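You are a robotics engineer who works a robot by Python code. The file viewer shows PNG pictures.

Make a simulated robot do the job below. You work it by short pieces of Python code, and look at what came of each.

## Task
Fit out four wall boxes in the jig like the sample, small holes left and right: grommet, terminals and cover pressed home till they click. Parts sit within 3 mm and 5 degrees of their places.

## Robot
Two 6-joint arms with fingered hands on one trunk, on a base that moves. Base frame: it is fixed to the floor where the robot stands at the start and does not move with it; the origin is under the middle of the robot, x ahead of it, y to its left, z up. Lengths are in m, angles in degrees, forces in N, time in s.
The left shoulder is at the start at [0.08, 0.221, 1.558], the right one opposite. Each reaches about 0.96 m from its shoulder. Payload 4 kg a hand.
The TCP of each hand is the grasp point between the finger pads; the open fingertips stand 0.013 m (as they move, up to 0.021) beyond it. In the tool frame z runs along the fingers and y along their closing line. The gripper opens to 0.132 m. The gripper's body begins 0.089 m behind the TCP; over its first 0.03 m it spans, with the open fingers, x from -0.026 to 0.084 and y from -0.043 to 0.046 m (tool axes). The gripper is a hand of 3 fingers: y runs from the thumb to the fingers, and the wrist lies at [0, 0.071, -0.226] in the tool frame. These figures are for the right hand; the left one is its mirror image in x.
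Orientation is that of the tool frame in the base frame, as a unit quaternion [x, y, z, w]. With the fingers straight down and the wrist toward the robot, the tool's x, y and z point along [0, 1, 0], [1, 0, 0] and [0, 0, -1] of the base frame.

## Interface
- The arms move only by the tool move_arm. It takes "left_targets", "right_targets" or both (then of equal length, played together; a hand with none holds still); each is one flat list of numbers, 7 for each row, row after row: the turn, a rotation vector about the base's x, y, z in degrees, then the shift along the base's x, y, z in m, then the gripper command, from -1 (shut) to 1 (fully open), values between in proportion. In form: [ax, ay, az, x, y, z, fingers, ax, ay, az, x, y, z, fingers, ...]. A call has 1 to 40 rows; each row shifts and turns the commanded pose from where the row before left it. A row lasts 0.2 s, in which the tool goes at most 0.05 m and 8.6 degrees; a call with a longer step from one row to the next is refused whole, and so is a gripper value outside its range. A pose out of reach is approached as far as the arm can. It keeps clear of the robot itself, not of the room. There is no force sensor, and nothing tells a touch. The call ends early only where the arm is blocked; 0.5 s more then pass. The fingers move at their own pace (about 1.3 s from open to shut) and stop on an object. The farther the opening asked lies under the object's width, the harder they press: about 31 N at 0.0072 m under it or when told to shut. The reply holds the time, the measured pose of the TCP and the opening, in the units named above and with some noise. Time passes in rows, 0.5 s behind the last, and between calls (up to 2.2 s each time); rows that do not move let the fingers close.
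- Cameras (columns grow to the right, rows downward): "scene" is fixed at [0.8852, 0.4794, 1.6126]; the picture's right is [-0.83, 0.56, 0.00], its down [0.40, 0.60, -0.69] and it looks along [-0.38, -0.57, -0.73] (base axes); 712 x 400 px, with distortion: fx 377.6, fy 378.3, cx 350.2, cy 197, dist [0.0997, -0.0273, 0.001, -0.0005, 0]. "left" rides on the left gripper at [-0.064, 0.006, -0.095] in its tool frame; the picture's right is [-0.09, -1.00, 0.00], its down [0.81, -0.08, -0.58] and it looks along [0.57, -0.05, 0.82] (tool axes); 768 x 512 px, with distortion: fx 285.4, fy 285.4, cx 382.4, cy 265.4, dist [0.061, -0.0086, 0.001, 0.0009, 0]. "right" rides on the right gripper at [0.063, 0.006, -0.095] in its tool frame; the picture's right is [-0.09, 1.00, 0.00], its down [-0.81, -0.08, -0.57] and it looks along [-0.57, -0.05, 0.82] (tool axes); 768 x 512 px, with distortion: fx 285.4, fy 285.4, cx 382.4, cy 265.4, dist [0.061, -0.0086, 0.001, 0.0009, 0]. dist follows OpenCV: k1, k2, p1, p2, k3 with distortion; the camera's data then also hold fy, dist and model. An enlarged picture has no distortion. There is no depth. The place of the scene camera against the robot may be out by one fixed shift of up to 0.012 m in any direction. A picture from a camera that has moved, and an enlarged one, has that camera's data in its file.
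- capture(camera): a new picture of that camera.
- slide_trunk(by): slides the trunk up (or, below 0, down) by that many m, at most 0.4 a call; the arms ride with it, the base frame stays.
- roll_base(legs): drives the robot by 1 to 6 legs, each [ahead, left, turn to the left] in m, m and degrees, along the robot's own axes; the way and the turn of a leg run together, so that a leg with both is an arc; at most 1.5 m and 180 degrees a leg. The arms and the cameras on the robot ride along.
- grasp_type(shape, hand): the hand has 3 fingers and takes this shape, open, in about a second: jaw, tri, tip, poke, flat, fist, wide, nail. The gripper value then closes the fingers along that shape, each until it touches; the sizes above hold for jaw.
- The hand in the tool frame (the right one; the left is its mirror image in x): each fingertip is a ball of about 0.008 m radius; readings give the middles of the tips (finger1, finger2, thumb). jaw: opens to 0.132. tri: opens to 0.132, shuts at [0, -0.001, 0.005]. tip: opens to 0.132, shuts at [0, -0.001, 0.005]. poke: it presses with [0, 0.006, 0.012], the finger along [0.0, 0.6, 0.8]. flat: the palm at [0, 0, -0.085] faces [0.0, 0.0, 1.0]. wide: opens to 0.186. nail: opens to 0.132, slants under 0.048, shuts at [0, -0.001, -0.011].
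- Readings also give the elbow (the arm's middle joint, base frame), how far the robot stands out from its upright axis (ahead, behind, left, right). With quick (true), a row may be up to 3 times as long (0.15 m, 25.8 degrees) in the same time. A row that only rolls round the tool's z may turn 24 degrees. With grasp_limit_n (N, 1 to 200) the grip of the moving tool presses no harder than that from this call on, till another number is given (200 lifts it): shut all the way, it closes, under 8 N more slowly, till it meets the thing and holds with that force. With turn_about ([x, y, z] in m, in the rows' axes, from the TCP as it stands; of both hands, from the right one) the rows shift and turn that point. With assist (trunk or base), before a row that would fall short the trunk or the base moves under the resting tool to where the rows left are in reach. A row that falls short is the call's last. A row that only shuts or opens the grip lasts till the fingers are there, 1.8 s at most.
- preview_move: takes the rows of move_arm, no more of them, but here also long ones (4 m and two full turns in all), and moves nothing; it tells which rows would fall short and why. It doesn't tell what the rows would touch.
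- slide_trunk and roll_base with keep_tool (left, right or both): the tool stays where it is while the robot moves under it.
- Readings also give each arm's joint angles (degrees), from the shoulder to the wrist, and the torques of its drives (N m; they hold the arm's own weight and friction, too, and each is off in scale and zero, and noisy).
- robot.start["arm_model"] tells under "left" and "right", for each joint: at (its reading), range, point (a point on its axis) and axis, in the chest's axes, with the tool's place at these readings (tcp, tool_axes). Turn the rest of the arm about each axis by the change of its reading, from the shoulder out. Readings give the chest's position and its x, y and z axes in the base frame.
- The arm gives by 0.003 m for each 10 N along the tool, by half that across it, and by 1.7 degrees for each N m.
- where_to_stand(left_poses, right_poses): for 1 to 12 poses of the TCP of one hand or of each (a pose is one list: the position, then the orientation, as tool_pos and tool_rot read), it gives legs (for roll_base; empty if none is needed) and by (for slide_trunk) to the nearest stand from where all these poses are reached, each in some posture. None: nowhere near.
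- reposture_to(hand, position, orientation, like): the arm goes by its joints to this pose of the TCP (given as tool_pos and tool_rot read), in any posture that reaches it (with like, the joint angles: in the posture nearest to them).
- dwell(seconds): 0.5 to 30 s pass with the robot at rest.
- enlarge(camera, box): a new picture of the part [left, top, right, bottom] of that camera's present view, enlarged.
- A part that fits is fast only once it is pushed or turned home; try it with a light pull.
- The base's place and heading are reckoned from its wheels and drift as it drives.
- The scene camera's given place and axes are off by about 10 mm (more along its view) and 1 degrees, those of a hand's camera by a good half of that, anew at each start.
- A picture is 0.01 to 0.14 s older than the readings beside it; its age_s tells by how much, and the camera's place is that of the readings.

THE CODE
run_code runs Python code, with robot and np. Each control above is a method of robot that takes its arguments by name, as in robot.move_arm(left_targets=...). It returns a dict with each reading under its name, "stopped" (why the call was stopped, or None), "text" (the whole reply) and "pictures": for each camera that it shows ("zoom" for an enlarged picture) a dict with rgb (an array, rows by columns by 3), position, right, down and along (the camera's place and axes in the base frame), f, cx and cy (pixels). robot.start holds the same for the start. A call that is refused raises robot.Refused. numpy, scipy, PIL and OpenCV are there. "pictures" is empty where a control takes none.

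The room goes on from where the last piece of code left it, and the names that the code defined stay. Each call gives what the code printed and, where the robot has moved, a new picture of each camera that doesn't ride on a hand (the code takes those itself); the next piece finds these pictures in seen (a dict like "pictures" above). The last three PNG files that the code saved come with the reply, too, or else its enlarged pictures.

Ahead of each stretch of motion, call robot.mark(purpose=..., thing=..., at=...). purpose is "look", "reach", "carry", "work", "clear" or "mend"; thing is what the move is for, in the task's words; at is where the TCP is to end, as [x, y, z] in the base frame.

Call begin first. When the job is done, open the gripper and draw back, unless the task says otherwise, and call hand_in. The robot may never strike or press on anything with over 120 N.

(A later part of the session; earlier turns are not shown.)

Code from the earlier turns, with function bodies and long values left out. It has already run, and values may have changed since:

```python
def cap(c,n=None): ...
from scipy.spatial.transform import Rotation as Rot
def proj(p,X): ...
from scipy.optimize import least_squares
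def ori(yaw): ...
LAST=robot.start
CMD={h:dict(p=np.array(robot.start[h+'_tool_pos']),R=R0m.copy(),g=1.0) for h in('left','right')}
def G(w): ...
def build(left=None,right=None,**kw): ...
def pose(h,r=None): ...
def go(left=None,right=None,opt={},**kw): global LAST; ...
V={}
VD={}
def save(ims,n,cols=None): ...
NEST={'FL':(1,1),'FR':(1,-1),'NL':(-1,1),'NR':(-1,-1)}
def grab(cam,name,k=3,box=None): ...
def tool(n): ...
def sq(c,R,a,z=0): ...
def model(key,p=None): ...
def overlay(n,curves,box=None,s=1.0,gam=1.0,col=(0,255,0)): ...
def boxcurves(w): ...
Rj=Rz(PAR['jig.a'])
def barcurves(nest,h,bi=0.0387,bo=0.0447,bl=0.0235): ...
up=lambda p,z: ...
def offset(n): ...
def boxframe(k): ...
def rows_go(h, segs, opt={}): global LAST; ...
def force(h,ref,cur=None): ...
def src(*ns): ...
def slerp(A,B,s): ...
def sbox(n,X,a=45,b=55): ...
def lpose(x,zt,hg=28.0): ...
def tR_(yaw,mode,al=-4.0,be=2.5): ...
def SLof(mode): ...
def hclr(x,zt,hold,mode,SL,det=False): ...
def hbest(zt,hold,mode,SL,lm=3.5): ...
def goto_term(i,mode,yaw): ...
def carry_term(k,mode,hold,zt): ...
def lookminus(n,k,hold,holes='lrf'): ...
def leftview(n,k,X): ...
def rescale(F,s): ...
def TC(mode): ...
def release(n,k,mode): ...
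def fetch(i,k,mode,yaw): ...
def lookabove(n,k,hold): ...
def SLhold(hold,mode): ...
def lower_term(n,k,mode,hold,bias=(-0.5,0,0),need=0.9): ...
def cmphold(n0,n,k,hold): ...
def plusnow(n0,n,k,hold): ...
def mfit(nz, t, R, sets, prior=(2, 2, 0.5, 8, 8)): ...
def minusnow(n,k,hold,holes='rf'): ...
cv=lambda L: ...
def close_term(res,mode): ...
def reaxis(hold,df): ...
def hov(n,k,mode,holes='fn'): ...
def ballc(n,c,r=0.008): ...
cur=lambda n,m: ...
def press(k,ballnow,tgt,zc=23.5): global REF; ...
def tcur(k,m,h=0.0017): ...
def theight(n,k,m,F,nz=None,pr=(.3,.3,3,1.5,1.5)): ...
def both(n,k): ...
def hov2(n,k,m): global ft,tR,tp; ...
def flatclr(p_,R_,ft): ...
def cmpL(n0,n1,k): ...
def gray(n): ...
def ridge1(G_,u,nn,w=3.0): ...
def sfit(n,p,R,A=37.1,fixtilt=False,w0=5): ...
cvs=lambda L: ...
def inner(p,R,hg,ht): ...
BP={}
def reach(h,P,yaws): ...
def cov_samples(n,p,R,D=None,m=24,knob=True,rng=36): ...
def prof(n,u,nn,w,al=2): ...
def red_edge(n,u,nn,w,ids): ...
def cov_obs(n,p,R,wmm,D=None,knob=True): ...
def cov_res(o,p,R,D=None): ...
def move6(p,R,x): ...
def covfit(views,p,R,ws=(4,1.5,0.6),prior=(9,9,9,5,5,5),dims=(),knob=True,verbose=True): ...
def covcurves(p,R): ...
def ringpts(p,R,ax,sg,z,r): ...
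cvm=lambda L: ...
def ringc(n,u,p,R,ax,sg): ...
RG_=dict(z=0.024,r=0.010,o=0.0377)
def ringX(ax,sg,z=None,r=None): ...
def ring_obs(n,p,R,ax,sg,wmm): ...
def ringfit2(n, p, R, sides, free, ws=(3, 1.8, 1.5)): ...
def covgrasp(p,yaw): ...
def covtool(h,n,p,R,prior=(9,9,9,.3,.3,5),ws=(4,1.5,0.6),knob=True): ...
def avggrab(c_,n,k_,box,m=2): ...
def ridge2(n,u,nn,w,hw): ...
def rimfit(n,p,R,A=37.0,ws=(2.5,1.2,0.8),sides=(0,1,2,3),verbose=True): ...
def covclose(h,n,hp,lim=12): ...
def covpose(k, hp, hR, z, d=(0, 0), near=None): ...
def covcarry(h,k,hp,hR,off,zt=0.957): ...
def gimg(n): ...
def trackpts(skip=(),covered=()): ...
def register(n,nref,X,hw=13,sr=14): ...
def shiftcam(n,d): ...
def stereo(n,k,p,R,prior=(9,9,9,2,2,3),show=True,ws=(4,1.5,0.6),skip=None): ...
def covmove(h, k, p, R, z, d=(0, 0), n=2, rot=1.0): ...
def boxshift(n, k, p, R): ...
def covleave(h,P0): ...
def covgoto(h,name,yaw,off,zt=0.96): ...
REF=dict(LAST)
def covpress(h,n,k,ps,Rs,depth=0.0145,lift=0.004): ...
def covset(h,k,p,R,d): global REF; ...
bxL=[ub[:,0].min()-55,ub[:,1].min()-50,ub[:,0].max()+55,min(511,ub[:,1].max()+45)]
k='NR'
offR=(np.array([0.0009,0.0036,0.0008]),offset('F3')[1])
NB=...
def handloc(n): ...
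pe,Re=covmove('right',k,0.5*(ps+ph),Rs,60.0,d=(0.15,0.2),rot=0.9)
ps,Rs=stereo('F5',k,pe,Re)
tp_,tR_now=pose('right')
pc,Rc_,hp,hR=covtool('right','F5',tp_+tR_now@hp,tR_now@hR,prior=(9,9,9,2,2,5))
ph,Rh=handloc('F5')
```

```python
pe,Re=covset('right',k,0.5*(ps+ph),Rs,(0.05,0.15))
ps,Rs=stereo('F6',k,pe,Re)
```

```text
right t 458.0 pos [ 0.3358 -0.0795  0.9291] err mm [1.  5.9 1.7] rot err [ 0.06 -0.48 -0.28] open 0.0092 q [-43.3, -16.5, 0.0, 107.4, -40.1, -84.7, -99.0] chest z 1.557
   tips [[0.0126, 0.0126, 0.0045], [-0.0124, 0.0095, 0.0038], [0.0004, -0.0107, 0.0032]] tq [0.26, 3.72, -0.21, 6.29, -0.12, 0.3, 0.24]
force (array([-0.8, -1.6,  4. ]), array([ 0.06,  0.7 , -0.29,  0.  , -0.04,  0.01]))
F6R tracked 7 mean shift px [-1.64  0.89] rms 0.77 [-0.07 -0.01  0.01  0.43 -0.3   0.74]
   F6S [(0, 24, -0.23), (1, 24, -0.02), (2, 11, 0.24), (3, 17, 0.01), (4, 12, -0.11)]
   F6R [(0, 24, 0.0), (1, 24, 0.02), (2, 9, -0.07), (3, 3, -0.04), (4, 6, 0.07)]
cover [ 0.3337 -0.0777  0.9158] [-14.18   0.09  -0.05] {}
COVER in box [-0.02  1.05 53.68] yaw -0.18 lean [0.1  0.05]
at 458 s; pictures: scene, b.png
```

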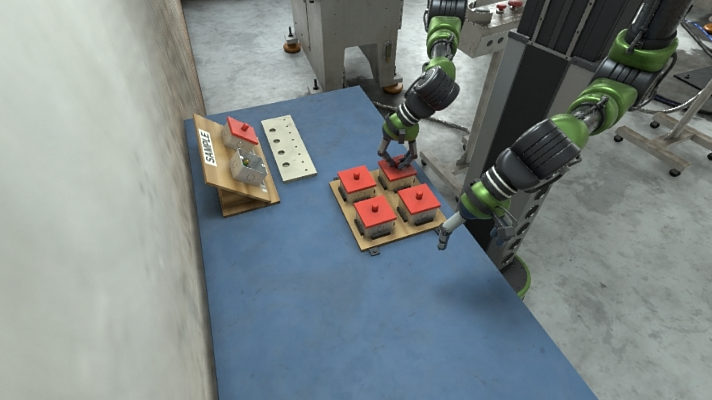

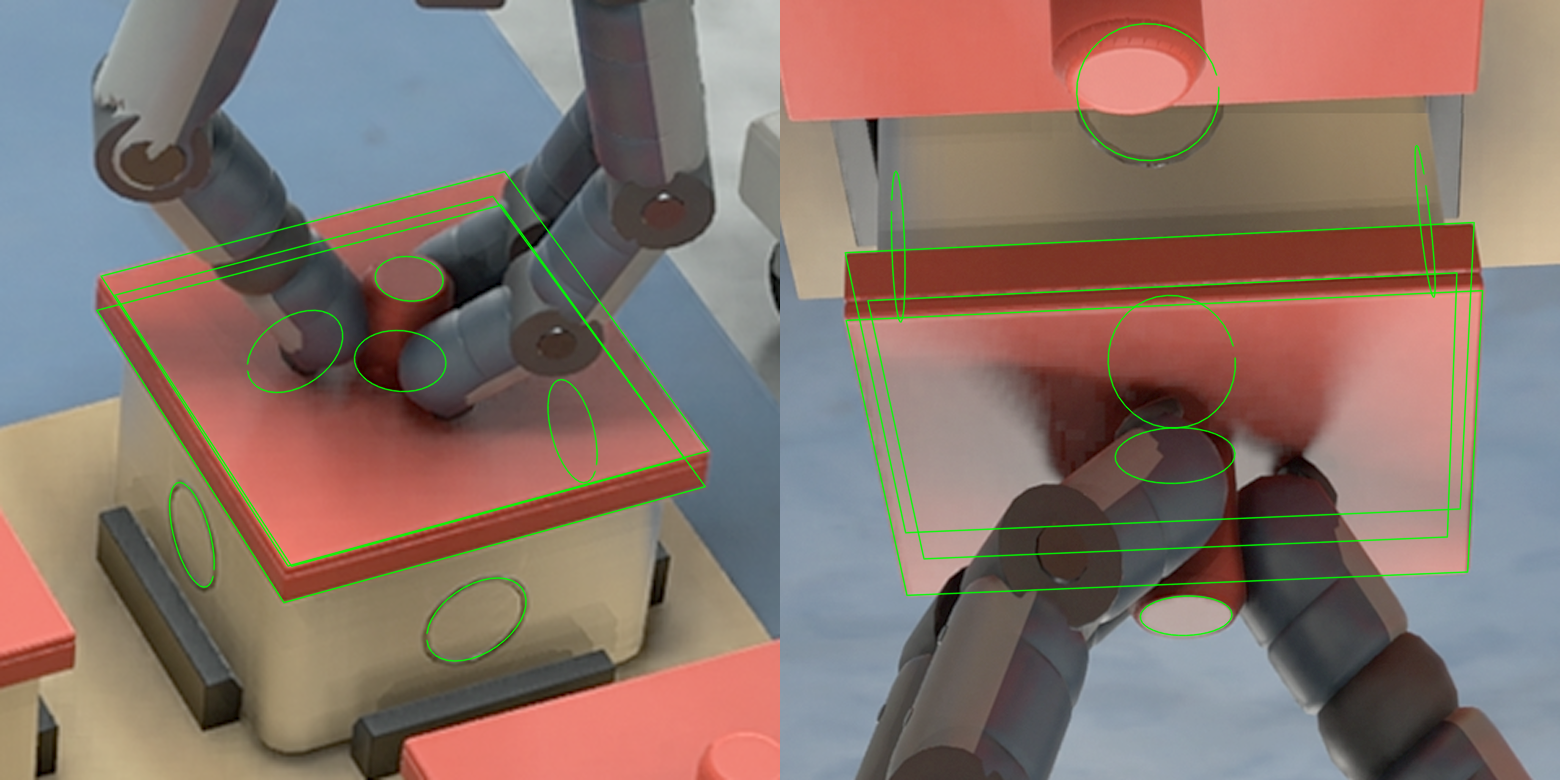

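```python
def covpress(h,n,k,ps,Rs,depth=0.0145,lift=0.004):
    P0=CMD[h]['p'].copy();z0=ps[2];robot.mark(purpose='work',thing='cover',at=(P0-[0,0,0.001]).tolist())
    rows_go(h,[(P0-[0,0,depth],None,None,4),(None,None,None,1)]);print('force',force(h,REF))
    ps,Rs=stereo(n+'a',k,ps,Rs)
    if z0-ps[2]<0.0007: print('NOT HOME');return P0,ps,Rs,False
    rows_go(h,[(P0+[0,0,0.001],None,None,3),(P0+[0,0,lift],None,None,1)])
    p2,R2=stereo(n+'b',k,ps+[0,0,0.003],Rs);boxshift(n+'b',k,p2,R2);return P0,ps,Rs,True
P0,ps,Rs,okk=covpress('right','F7',k,ps,Rs,depth=0.014,lift=0.004)
```

```text
right t 459.1 pos [ 0.335  -0.0799  0.9269] err mm [ 0.2  5.5 13.5] rot err [ 0.06 -1.   -0.18] open 0.012 q [-43.3, -16.4, 0.0, 106.7, -40.5, -84.0, -98.3] chest z 1.5587
   tips [[0.0125, 0.0112, 0.0039], [-0.0116, 0.0105, 0.003], [0.0001, -0.0102, 0.0026]] tq [-0.64, -3.07, -0.16, -3.5, 2.75, 1.06, 0.73]
force (array([-2.6, -6.4, 35.8]), array([ 0.16,  0.07, -0.02,  0.  , -0.02,  0.03]))
F7aR tracked 9 mean shift px [ 7.96 -3.58] rms 5.0 [-0.03 -0.08  0.02 -1.01 -1.34 -2.81]
   F7aS [(0, 24, 0.09), (1, 24, 0.72), (2, 11, -0.04), (3, 17, 0.04), (4, 11, 0.36)]
   F7aR [(0, 24, -0.02), (1, 24, -0.03), (2, 7, -0.41), (3, 5, 0.72), (4, 6, 0.08)]
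cover [ 0.3348 -0.0768  0.9156] [-14.31   0.33  -0.74] {}
COVER in box [ 0.8   2.18 53.44] yaw -0.31 lean [0.33 0.74]
NOT HOME
at 459 s; pictures: scene, b.png
```

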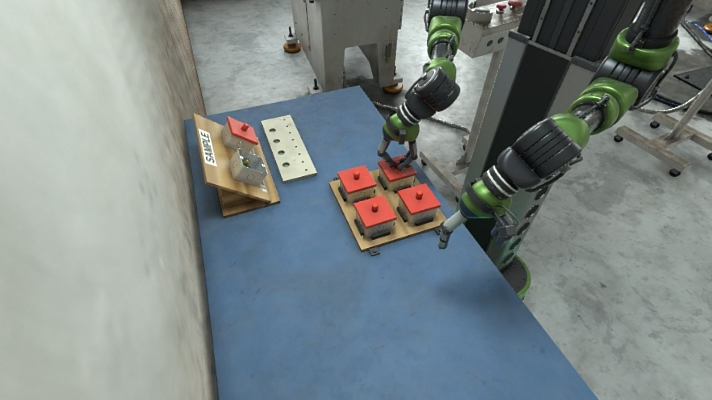

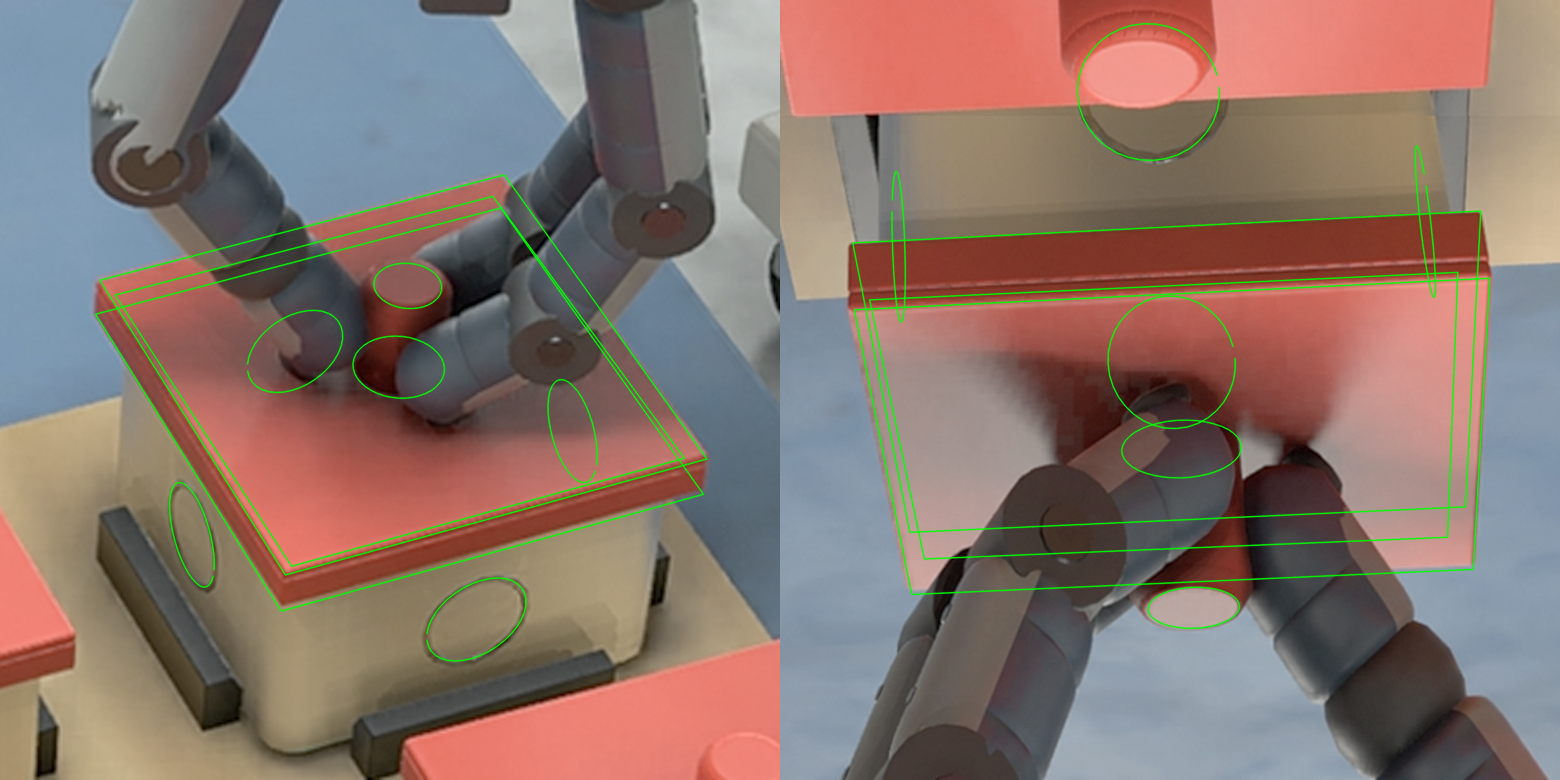

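```python
def camloc(n):
    VD[n]=VD['J1La'].copy();d0=VD[n].copy();x=np.zeros(6)
    for w in(5,2,0.8):
        O=[cov_obs(n,*NB[kk],w,knob=True) for kk in NB]
        def f(x):
            VD[n]=d0+np.r_[np.radians(x[:3]),x[3:]/1000];r=np.concatenate([cov_res(o,o['p'],o['R'])[o['ok']] for o in O]);s=3 if w>3 else 0.5
            return np.r_[np.sign(r)*np.sqrt(np.log1p(r*r/s/s))*s/0.7,x[:3]/0.2,x[3:]/2.5]
        s=least_squares(f,x);x=s.x;f(x)
    print(n,'camera shift',x.round(2),'med px',np.median(abs(np.concatenate([cov_res(o,o['p'],o['R'])[o['ok']] for o in O]))).round(2))
def covin(n,k,p,R):
    camloc(n+'R');p,R=covfit([n+'S',n+'R'],p,R,prior=(9,9,9,2,2,3));b,Rb=BP[k];print('  COVER in box',(Rb.T@(p-b)*1000).round(2),np.degrees((Rb.T@R)[:2,2]).round(2));return p,R
p6,R6=covin('F6',k,BP[k][0]+[0,0,0.053],BP[k][1]);ps,Rs=covin('F7a',k,BP[k][0]+[0,0,0.053],BP[k][1])
```

```text
F6R camera shift [ 0.02 -0.02 -0.01  0.46 -0.15 -0.18] med px 0.08
   F6S [(0, 24, -0.1), (1, 24, -0.01), (2, 11, 0.12), (3, 17, 0.0), (4, 12, -0.11)]
   F6R [(0, 24, 0.0), (1, 24, 0.01), (2, 9, -0.2), (3, 3, -0.01), (4, 7, 0.1)]
cover [ 0.3339 -0.0778  0.9158] [-14.17   0.1   -0.04] {}
  COVER in box [ 0.13  1.08 53.68] [0.11 0.04]
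F7aR camera shift [ 0.07  0.06  0.08 -1.88  1.18  0.23] med px 0.1
   F7aS [(0, 24, -0.08), (1, 24, -0.01), (2, 11, 0.1), (3, 17, 0.02), (4, 12, -0.11)]
   F7aR [(0, 24, -0.0), (1, 24, 0.0), (2, 7, -0.22), (3, 3, -0.01), (4, 8, 0.11)]
cover [ 0.3338 -0.0781  0.9146] [-14.18   0.16  -0.04] {}
  COVER in box [ 0.16  0.7  52.49] [0.16 0.04]
at 459 s; pictures: none, as the robot has not moved
```

```python
rows_go('right',[(P0+[0,0,0.001],None,None,3),(P0+[0,0,0.004],None,None,1)])
_=stereo('F8',k,ps+[0,0,0.003],Rs);p8,R8=covin('F8',k,ps+[0,0,0.003],Rs)
b,Rb=BP[k];d0=Rb.T@(p8-b)*1000-[0,0.6,52.5]
x=ringfit2('F8S',b,Rb,[(1,1),(0,1)],(lambda x:(b+Rb@(np.array([d0[0],d0[1],d0[2]+x[0]])/1000),Rb,RG_['z'],RG_['r']),1),ws=(2.5,1.6));print('cover rose',d0[2].round(2),'box rose',(d0[2]+x[0]).round(2))
```

```text
right t 460.5 pos [ 0.3344 -0.0801  0.9311] err mm [-0.4  5.3 -0.3] rot err [-0.04 -0.53 -0.13] open 0.0092 q [-43.3, -16.6, 0.0, 107.9, -40.0, -85.0, -99.3] chest z 1.5569
   tips [[0.0119, 0.0121, 0.0049], [-0.013, 0.0096, 0.0041], [-0.0005, -0.0109, 0.0033]] tq [0.35, 4.61, -0.13, 8.3, -0.68, -0.1, 0.05]
F8R tracked 8 mean shift px [-0.91 -0.05] rms 0.55 [-0.02  0.01 -0.    0.17 -0.12  0.02]
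   F8S [(0, 24, -0.12), (1, 24, -0.03), (2, 11, 0.11), (3, 17, 0.02), (4, 13, -0.12)]
   F8R [(0, 24, 0.02), (1, 24, 0.01), (2, 4, -0.1), (3, 3, -0.06), (4, 7, 0.05)]
cover [ 0.3336 -0.0776  0.9177] [-14.18  -0.35  -0.73] {}
COVER in box [-0.16  1.14 55.58] yaw -0.19 lean [-0.35  0.73]
F8R camera shift [ 0.01 -0.02 -0.01  0.22 -0.05 -0.36] med px 0.1
   F8S [(0, 24, -0.11), (1, 24, -0.03), (2, 11, 0.11), (3, 17, 0.02), (4, 13, -0.12)]
   F8R [(0, 24, 0.02), (1, 24, 0.0), (2, 4, -0.19), (3, 3, -0.05), (4, 6, 0.08)]
cover [ 0.3336 -0.0776  0.9177] [-14.21  -0.32  -0.73] {}
  COVER in box [-0.16  1.12 55.56] [-0.31  0.73]
ring fit [-0.15] n 72 med 0.4
cover rose 3.06 box rose 2.91
at 461 s; pictures: scene, b.png
```

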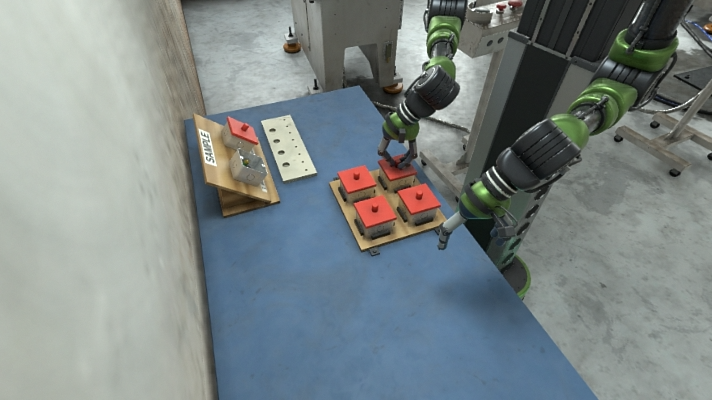

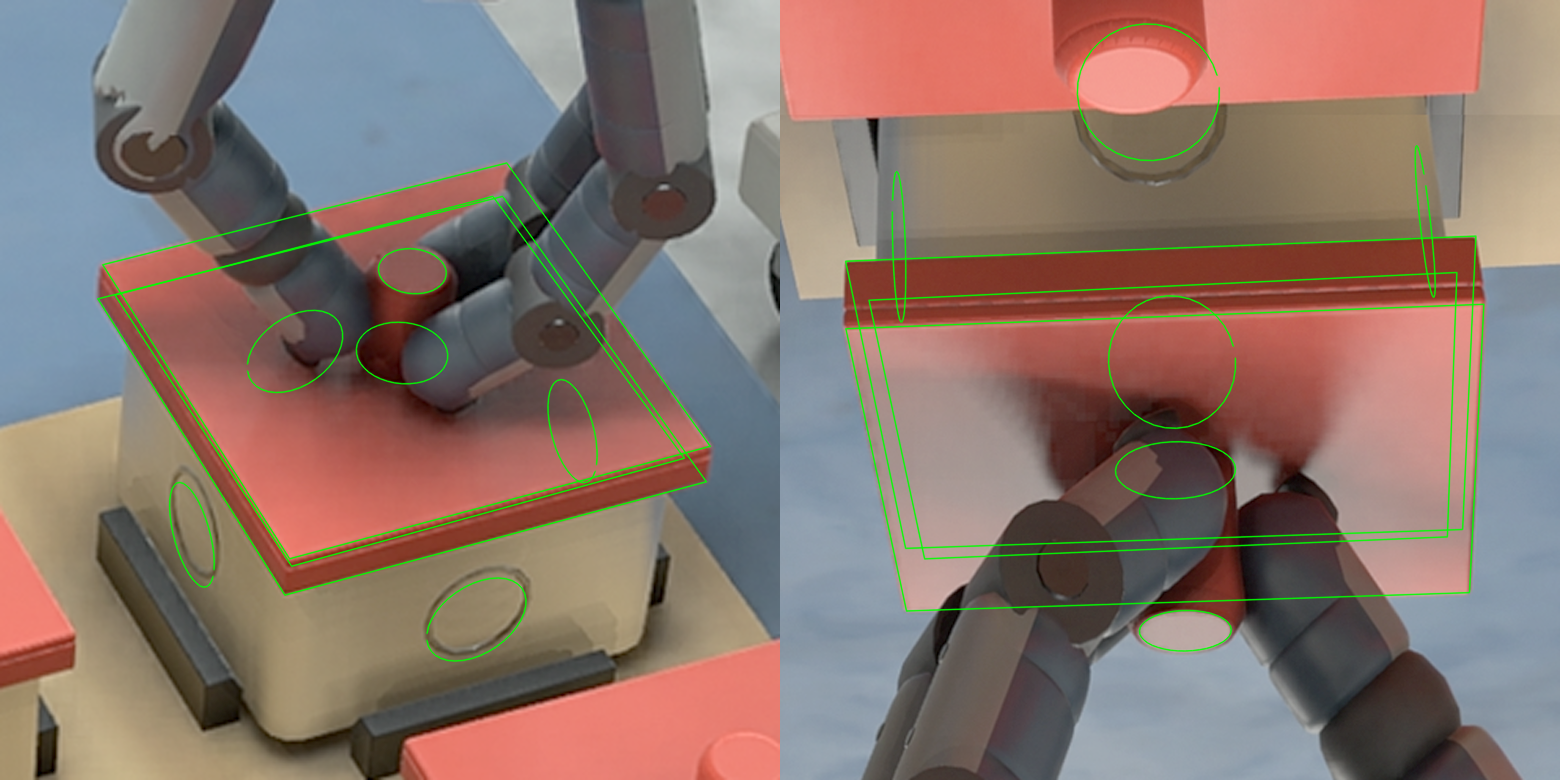

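```python
h='right';pw=np.array([0.29,-0.25,0.995])
robot.mark(purpose='clear',thing='cover',at=pw.tolist())
rows_go(h,[(P0+[0,0,0.0004],None,None,2),(None,None,G(0.036),1)])
c=CMD[h];W=[(up(c['p'],0.957),None,None,0.025),(up(c['p']+0.25*(pw-c['p']),0.985),slerp(c['R'],ori(143),0.3),G(0.07)),(pw,ori(143),G(0.11))]
a,end,n_=build(None,W);r=robot.preview_move(**a);print(r['text'][:60])
if r['text'].startswith('every row'): go(None,W,opt={'grasp_limit_n':200})
avggrab('scene','Z',6,[325,150,450,250]);cap('left');grab('left','ZL',6,bxL);cap('right');b0=cap('right');ub=np.array([proj(b0,BP[kk][0]+[0,0,0.04])[0] for kk in BP])
grab('right','ZR',5,[ub[:,0].min()-75,ub[:,1].min()-65,ub[:,0].max()+70,min(511,ub[:,1].max()+50)])
save(overlay('Z',[],box=np.array([0,0,9999,9999]),s=1.3,gam=.8),'a.png');save(overlay('ZR',[],box=np.array([0,0,9999,9999]),s=.8,gam=.7),'b.png')
```

```text
right t 462.2 pos [ 0.3351 -0.0803  0.9289] err mm [0.3 5.1 1.1] rot err [-0.04 -0.53 -0.13] open 0.0347 q [-43.3, -16.7, 0.0, 107.6, -40.1, -84.7, -99.0] chest z 1.557
   tips [[0.0118, 0.0252, 0.0051], [-0.0116, 0.0253, 0.0049], [-0.0004, -0.0263, 0.0041]] tq [0.95, 3.27, 0.27, 6.87, -0.18, -0.09, 0.0]
every row is in reach
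right fingertips at the last pose, as 
right t 464.5 pos [ 0.2908 -0.2457  0.9961] err mm [0.8 4.3 1.1] rot err [-0.1  -0.05  0.08] open 0.1091 q [-6.7, -36.0, 0.0, 130.6, -29.1, -66.2, -131.3] chest z 1.557
at 465 s; pictures: scene, a.png, b.png
```

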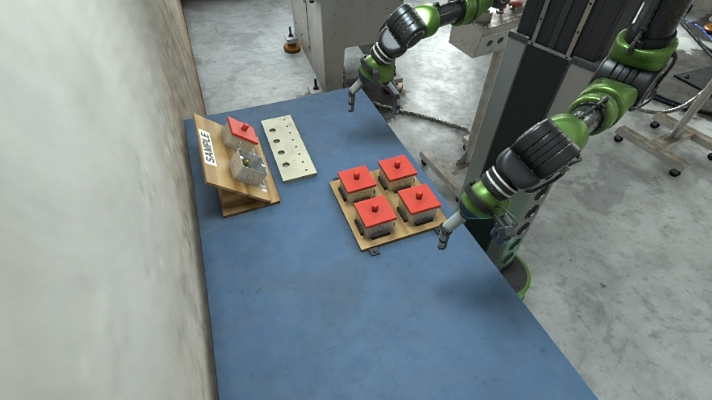

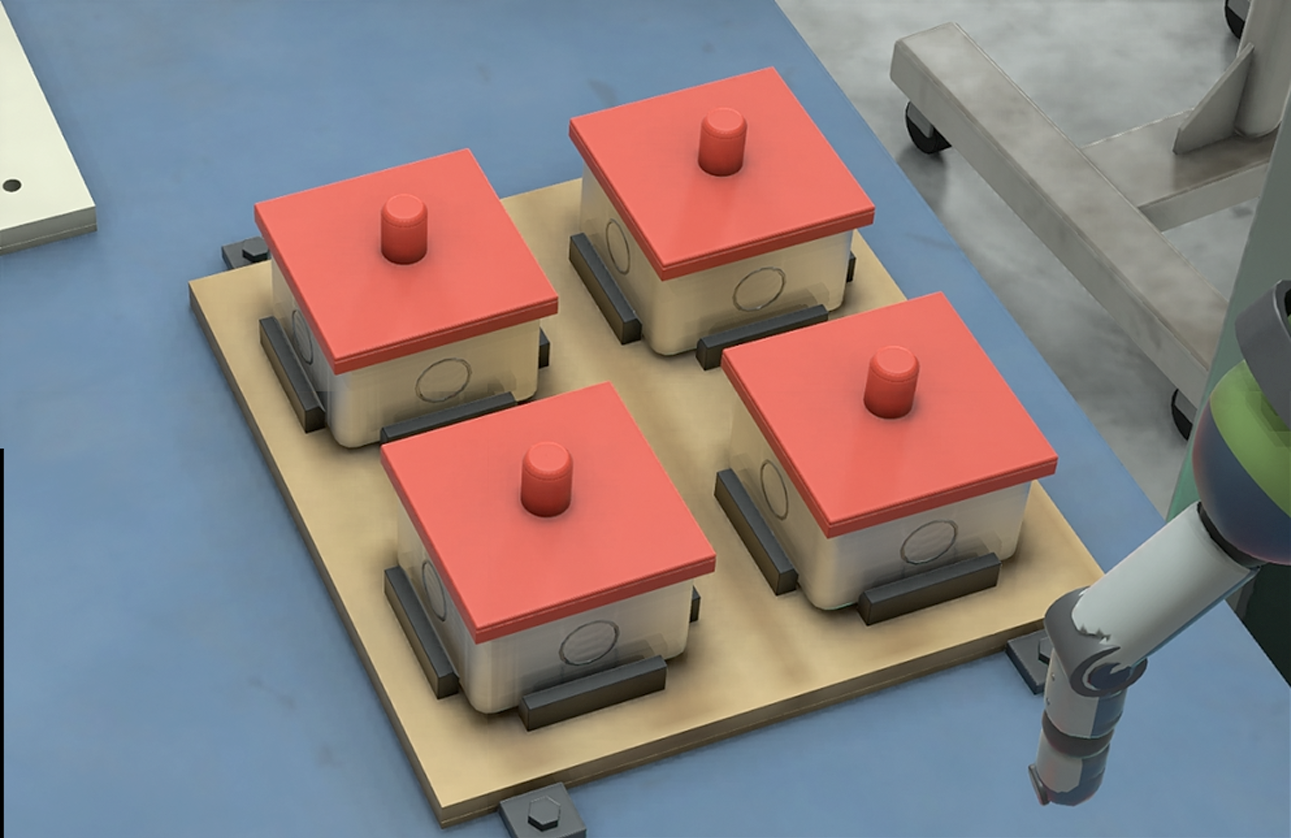

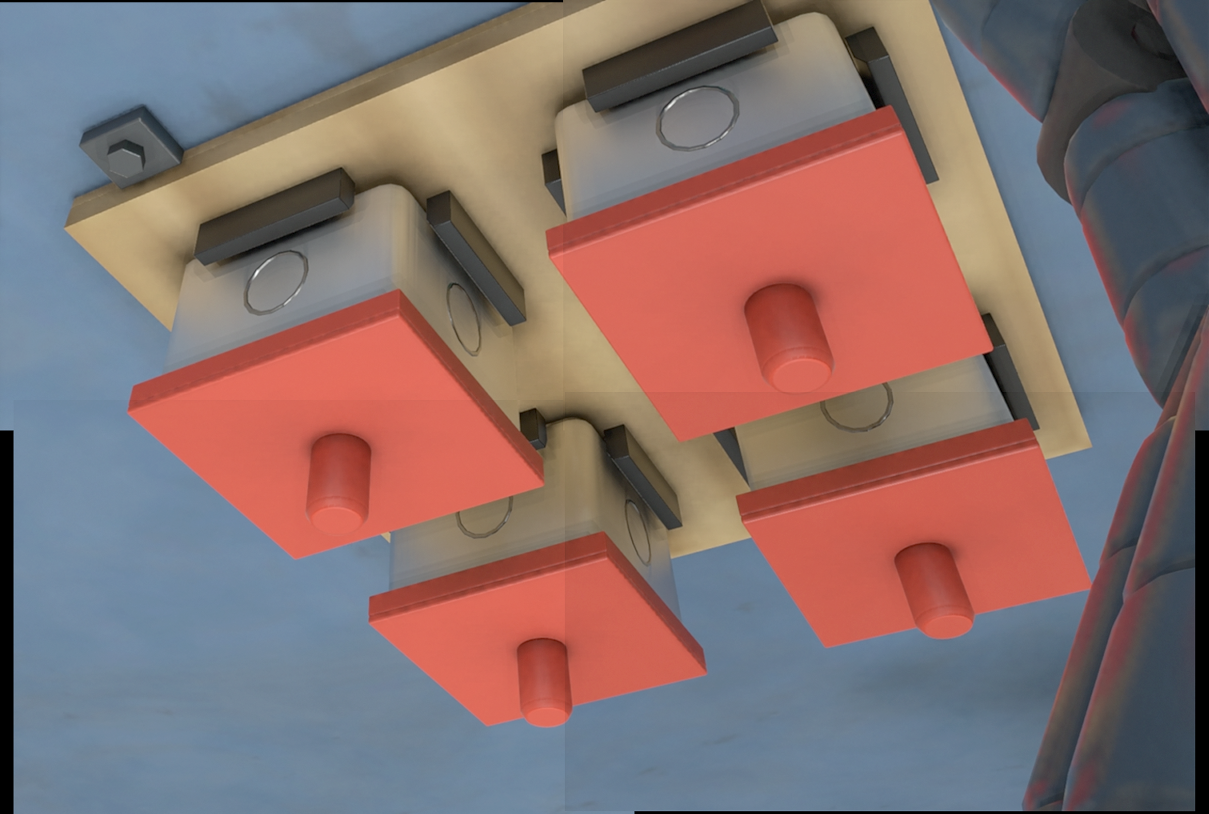

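```python
for q_ in('position','right','down','along'): V['ZL'][q_]=V['J1L'][q_]
V['ZL'].pop('_R',None);camloc('ZL');FIN={}
for kk in BP:
    p_,R_=covfit(['Z','ZL'],BP[kk][0]+[0,0,0.0523],BP[kk][1],prior=(9,9,9,2,2,3),verbose=False);FIN[kk]=(p_,R_);b,Rb=boxframe(kk)
    print(kk,'top z',p_[2].round(4),'from the seated box model mm',(Rb.T@(p_-b)*1000)[:2].round(1),'yaw',Rot.from_matrix(R_).as_euler('ZYX',degrees=True).round(2))
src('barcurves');print(NEST)
ims=[]
try:
    C=sum([barcurves(kk) for kk in BP],[])
    save(overlay('Z',C+sum([[ (lambda q:q+q[:1])(sq(up(FIN[kk][0],0.8615),FIN[kk][1],0.0375,0.008))] for kk in BP],[]),box=np.array([100,30,900,620]),s=2,gam=.8),'a.png')
except Exception as e: print(e)
print(LAST['left_opening'],LAST['right_opening'],LAST['left_tool_pos'],LAST['right_tool_pos'])
```

```text
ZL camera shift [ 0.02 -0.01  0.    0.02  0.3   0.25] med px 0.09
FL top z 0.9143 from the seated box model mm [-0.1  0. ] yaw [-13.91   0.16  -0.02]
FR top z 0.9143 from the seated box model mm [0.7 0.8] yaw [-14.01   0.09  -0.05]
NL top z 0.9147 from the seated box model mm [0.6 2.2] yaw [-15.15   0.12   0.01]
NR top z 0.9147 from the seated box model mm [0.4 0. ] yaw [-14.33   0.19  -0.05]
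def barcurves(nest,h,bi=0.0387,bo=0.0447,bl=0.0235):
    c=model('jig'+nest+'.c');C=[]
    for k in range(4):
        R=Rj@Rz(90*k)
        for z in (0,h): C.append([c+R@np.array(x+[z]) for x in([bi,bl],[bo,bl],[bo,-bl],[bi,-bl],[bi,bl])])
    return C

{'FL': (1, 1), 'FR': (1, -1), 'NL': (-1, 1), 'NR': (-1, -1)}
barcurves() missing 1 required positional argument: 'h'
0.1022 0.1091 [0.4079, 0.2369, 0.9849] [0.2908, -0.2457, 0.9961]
at 465 s; pictures: none, as the robot has not moved
```

```python
E_={kk:(Rj.T@(FIN[kk][0]-model('jig'+kk+'.c'))*1000)[:2] for kk in BP};print({kk:v.round(1) for kk,v in E_.items()})
ims=[]
for kk in BP:
    ims.append(overlay('Z',barcurves(kk,0.010)+[(lambda q:q+q[:1])(sq(up(FIN[kk][0],0.8620),FIN[kk][1],0.0375,0.0))],box=sbox('Z',up(FIN[kk][0],0.875),150,125),s=2.6,gam=.7))
save(ims,'a.png',2)
```

```text
{'FL': array([0.1, 0. ]), 'FR': array([0.7, 1.6]), 'NL': array([0.3, 1.5]), 'NR': array([0.9, 0.6])}
at 465 s; pictures: a.png
```

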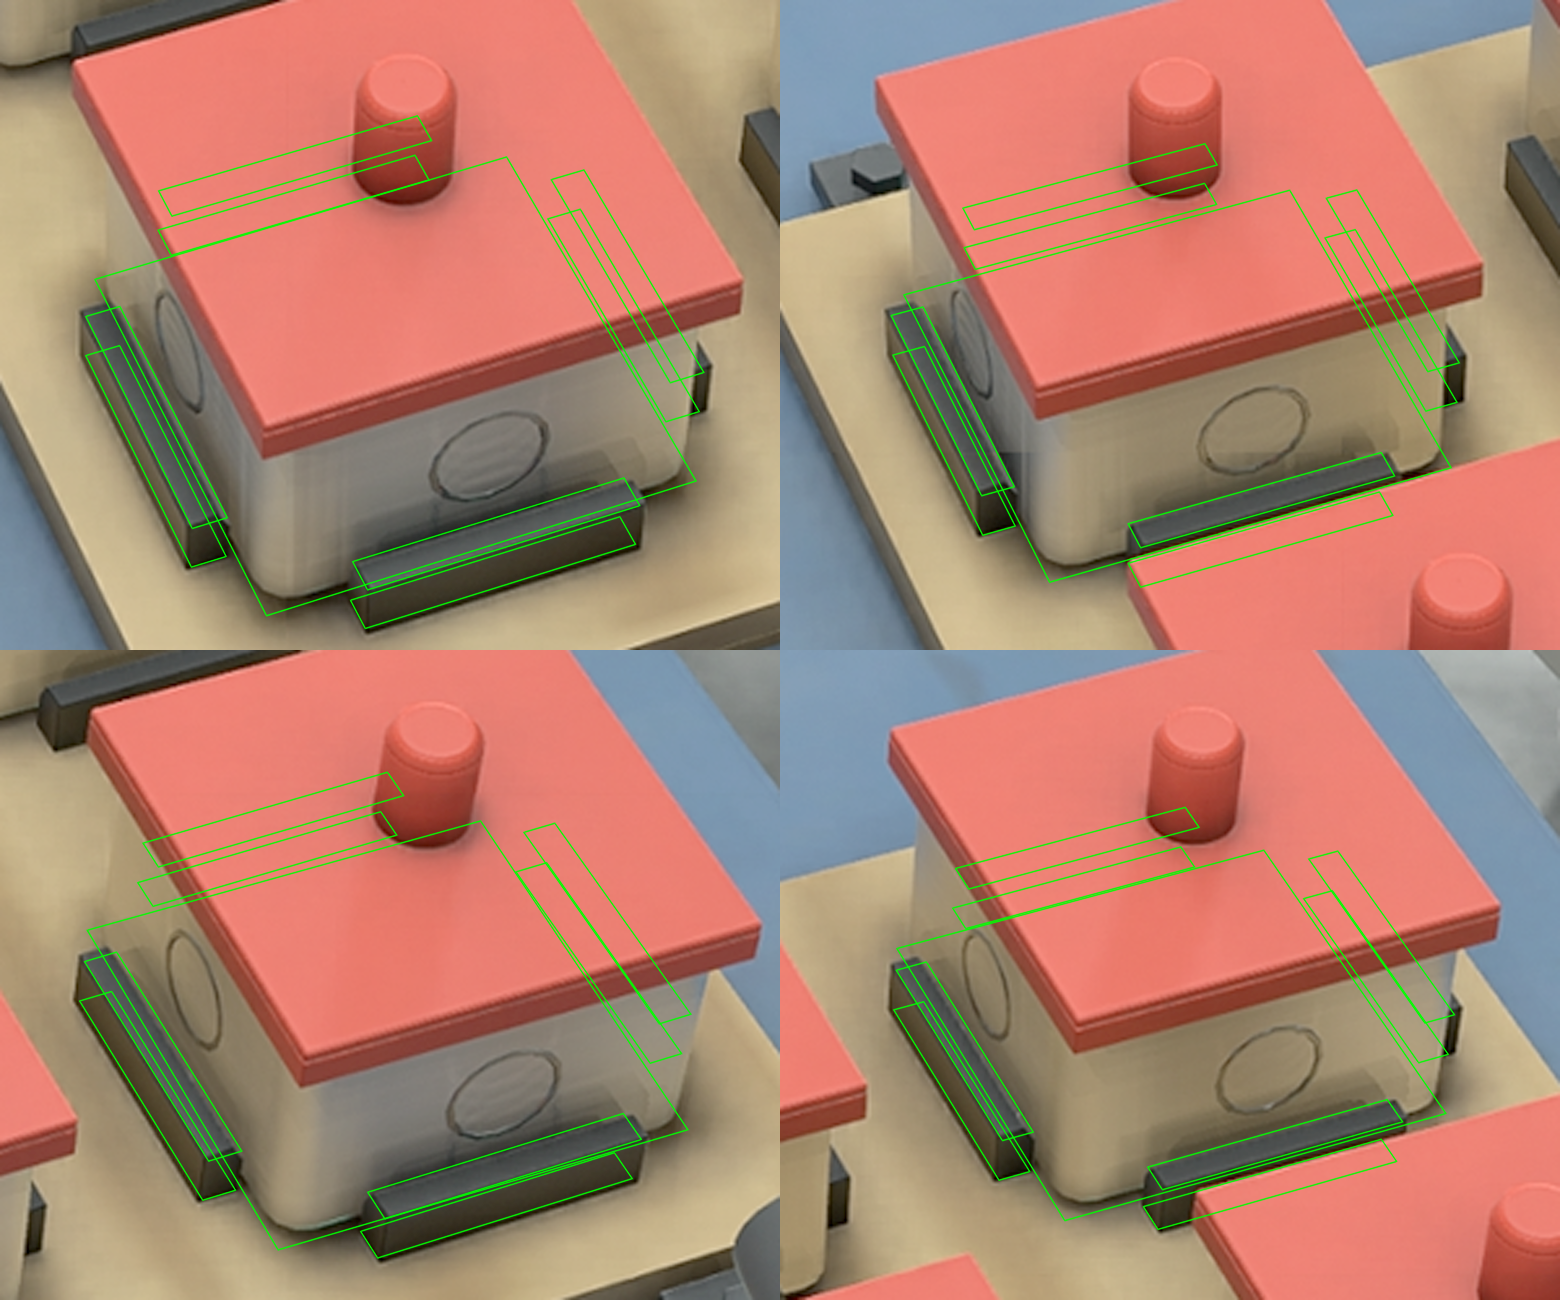

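Request:
hand_in()

```text
Handed in.
```

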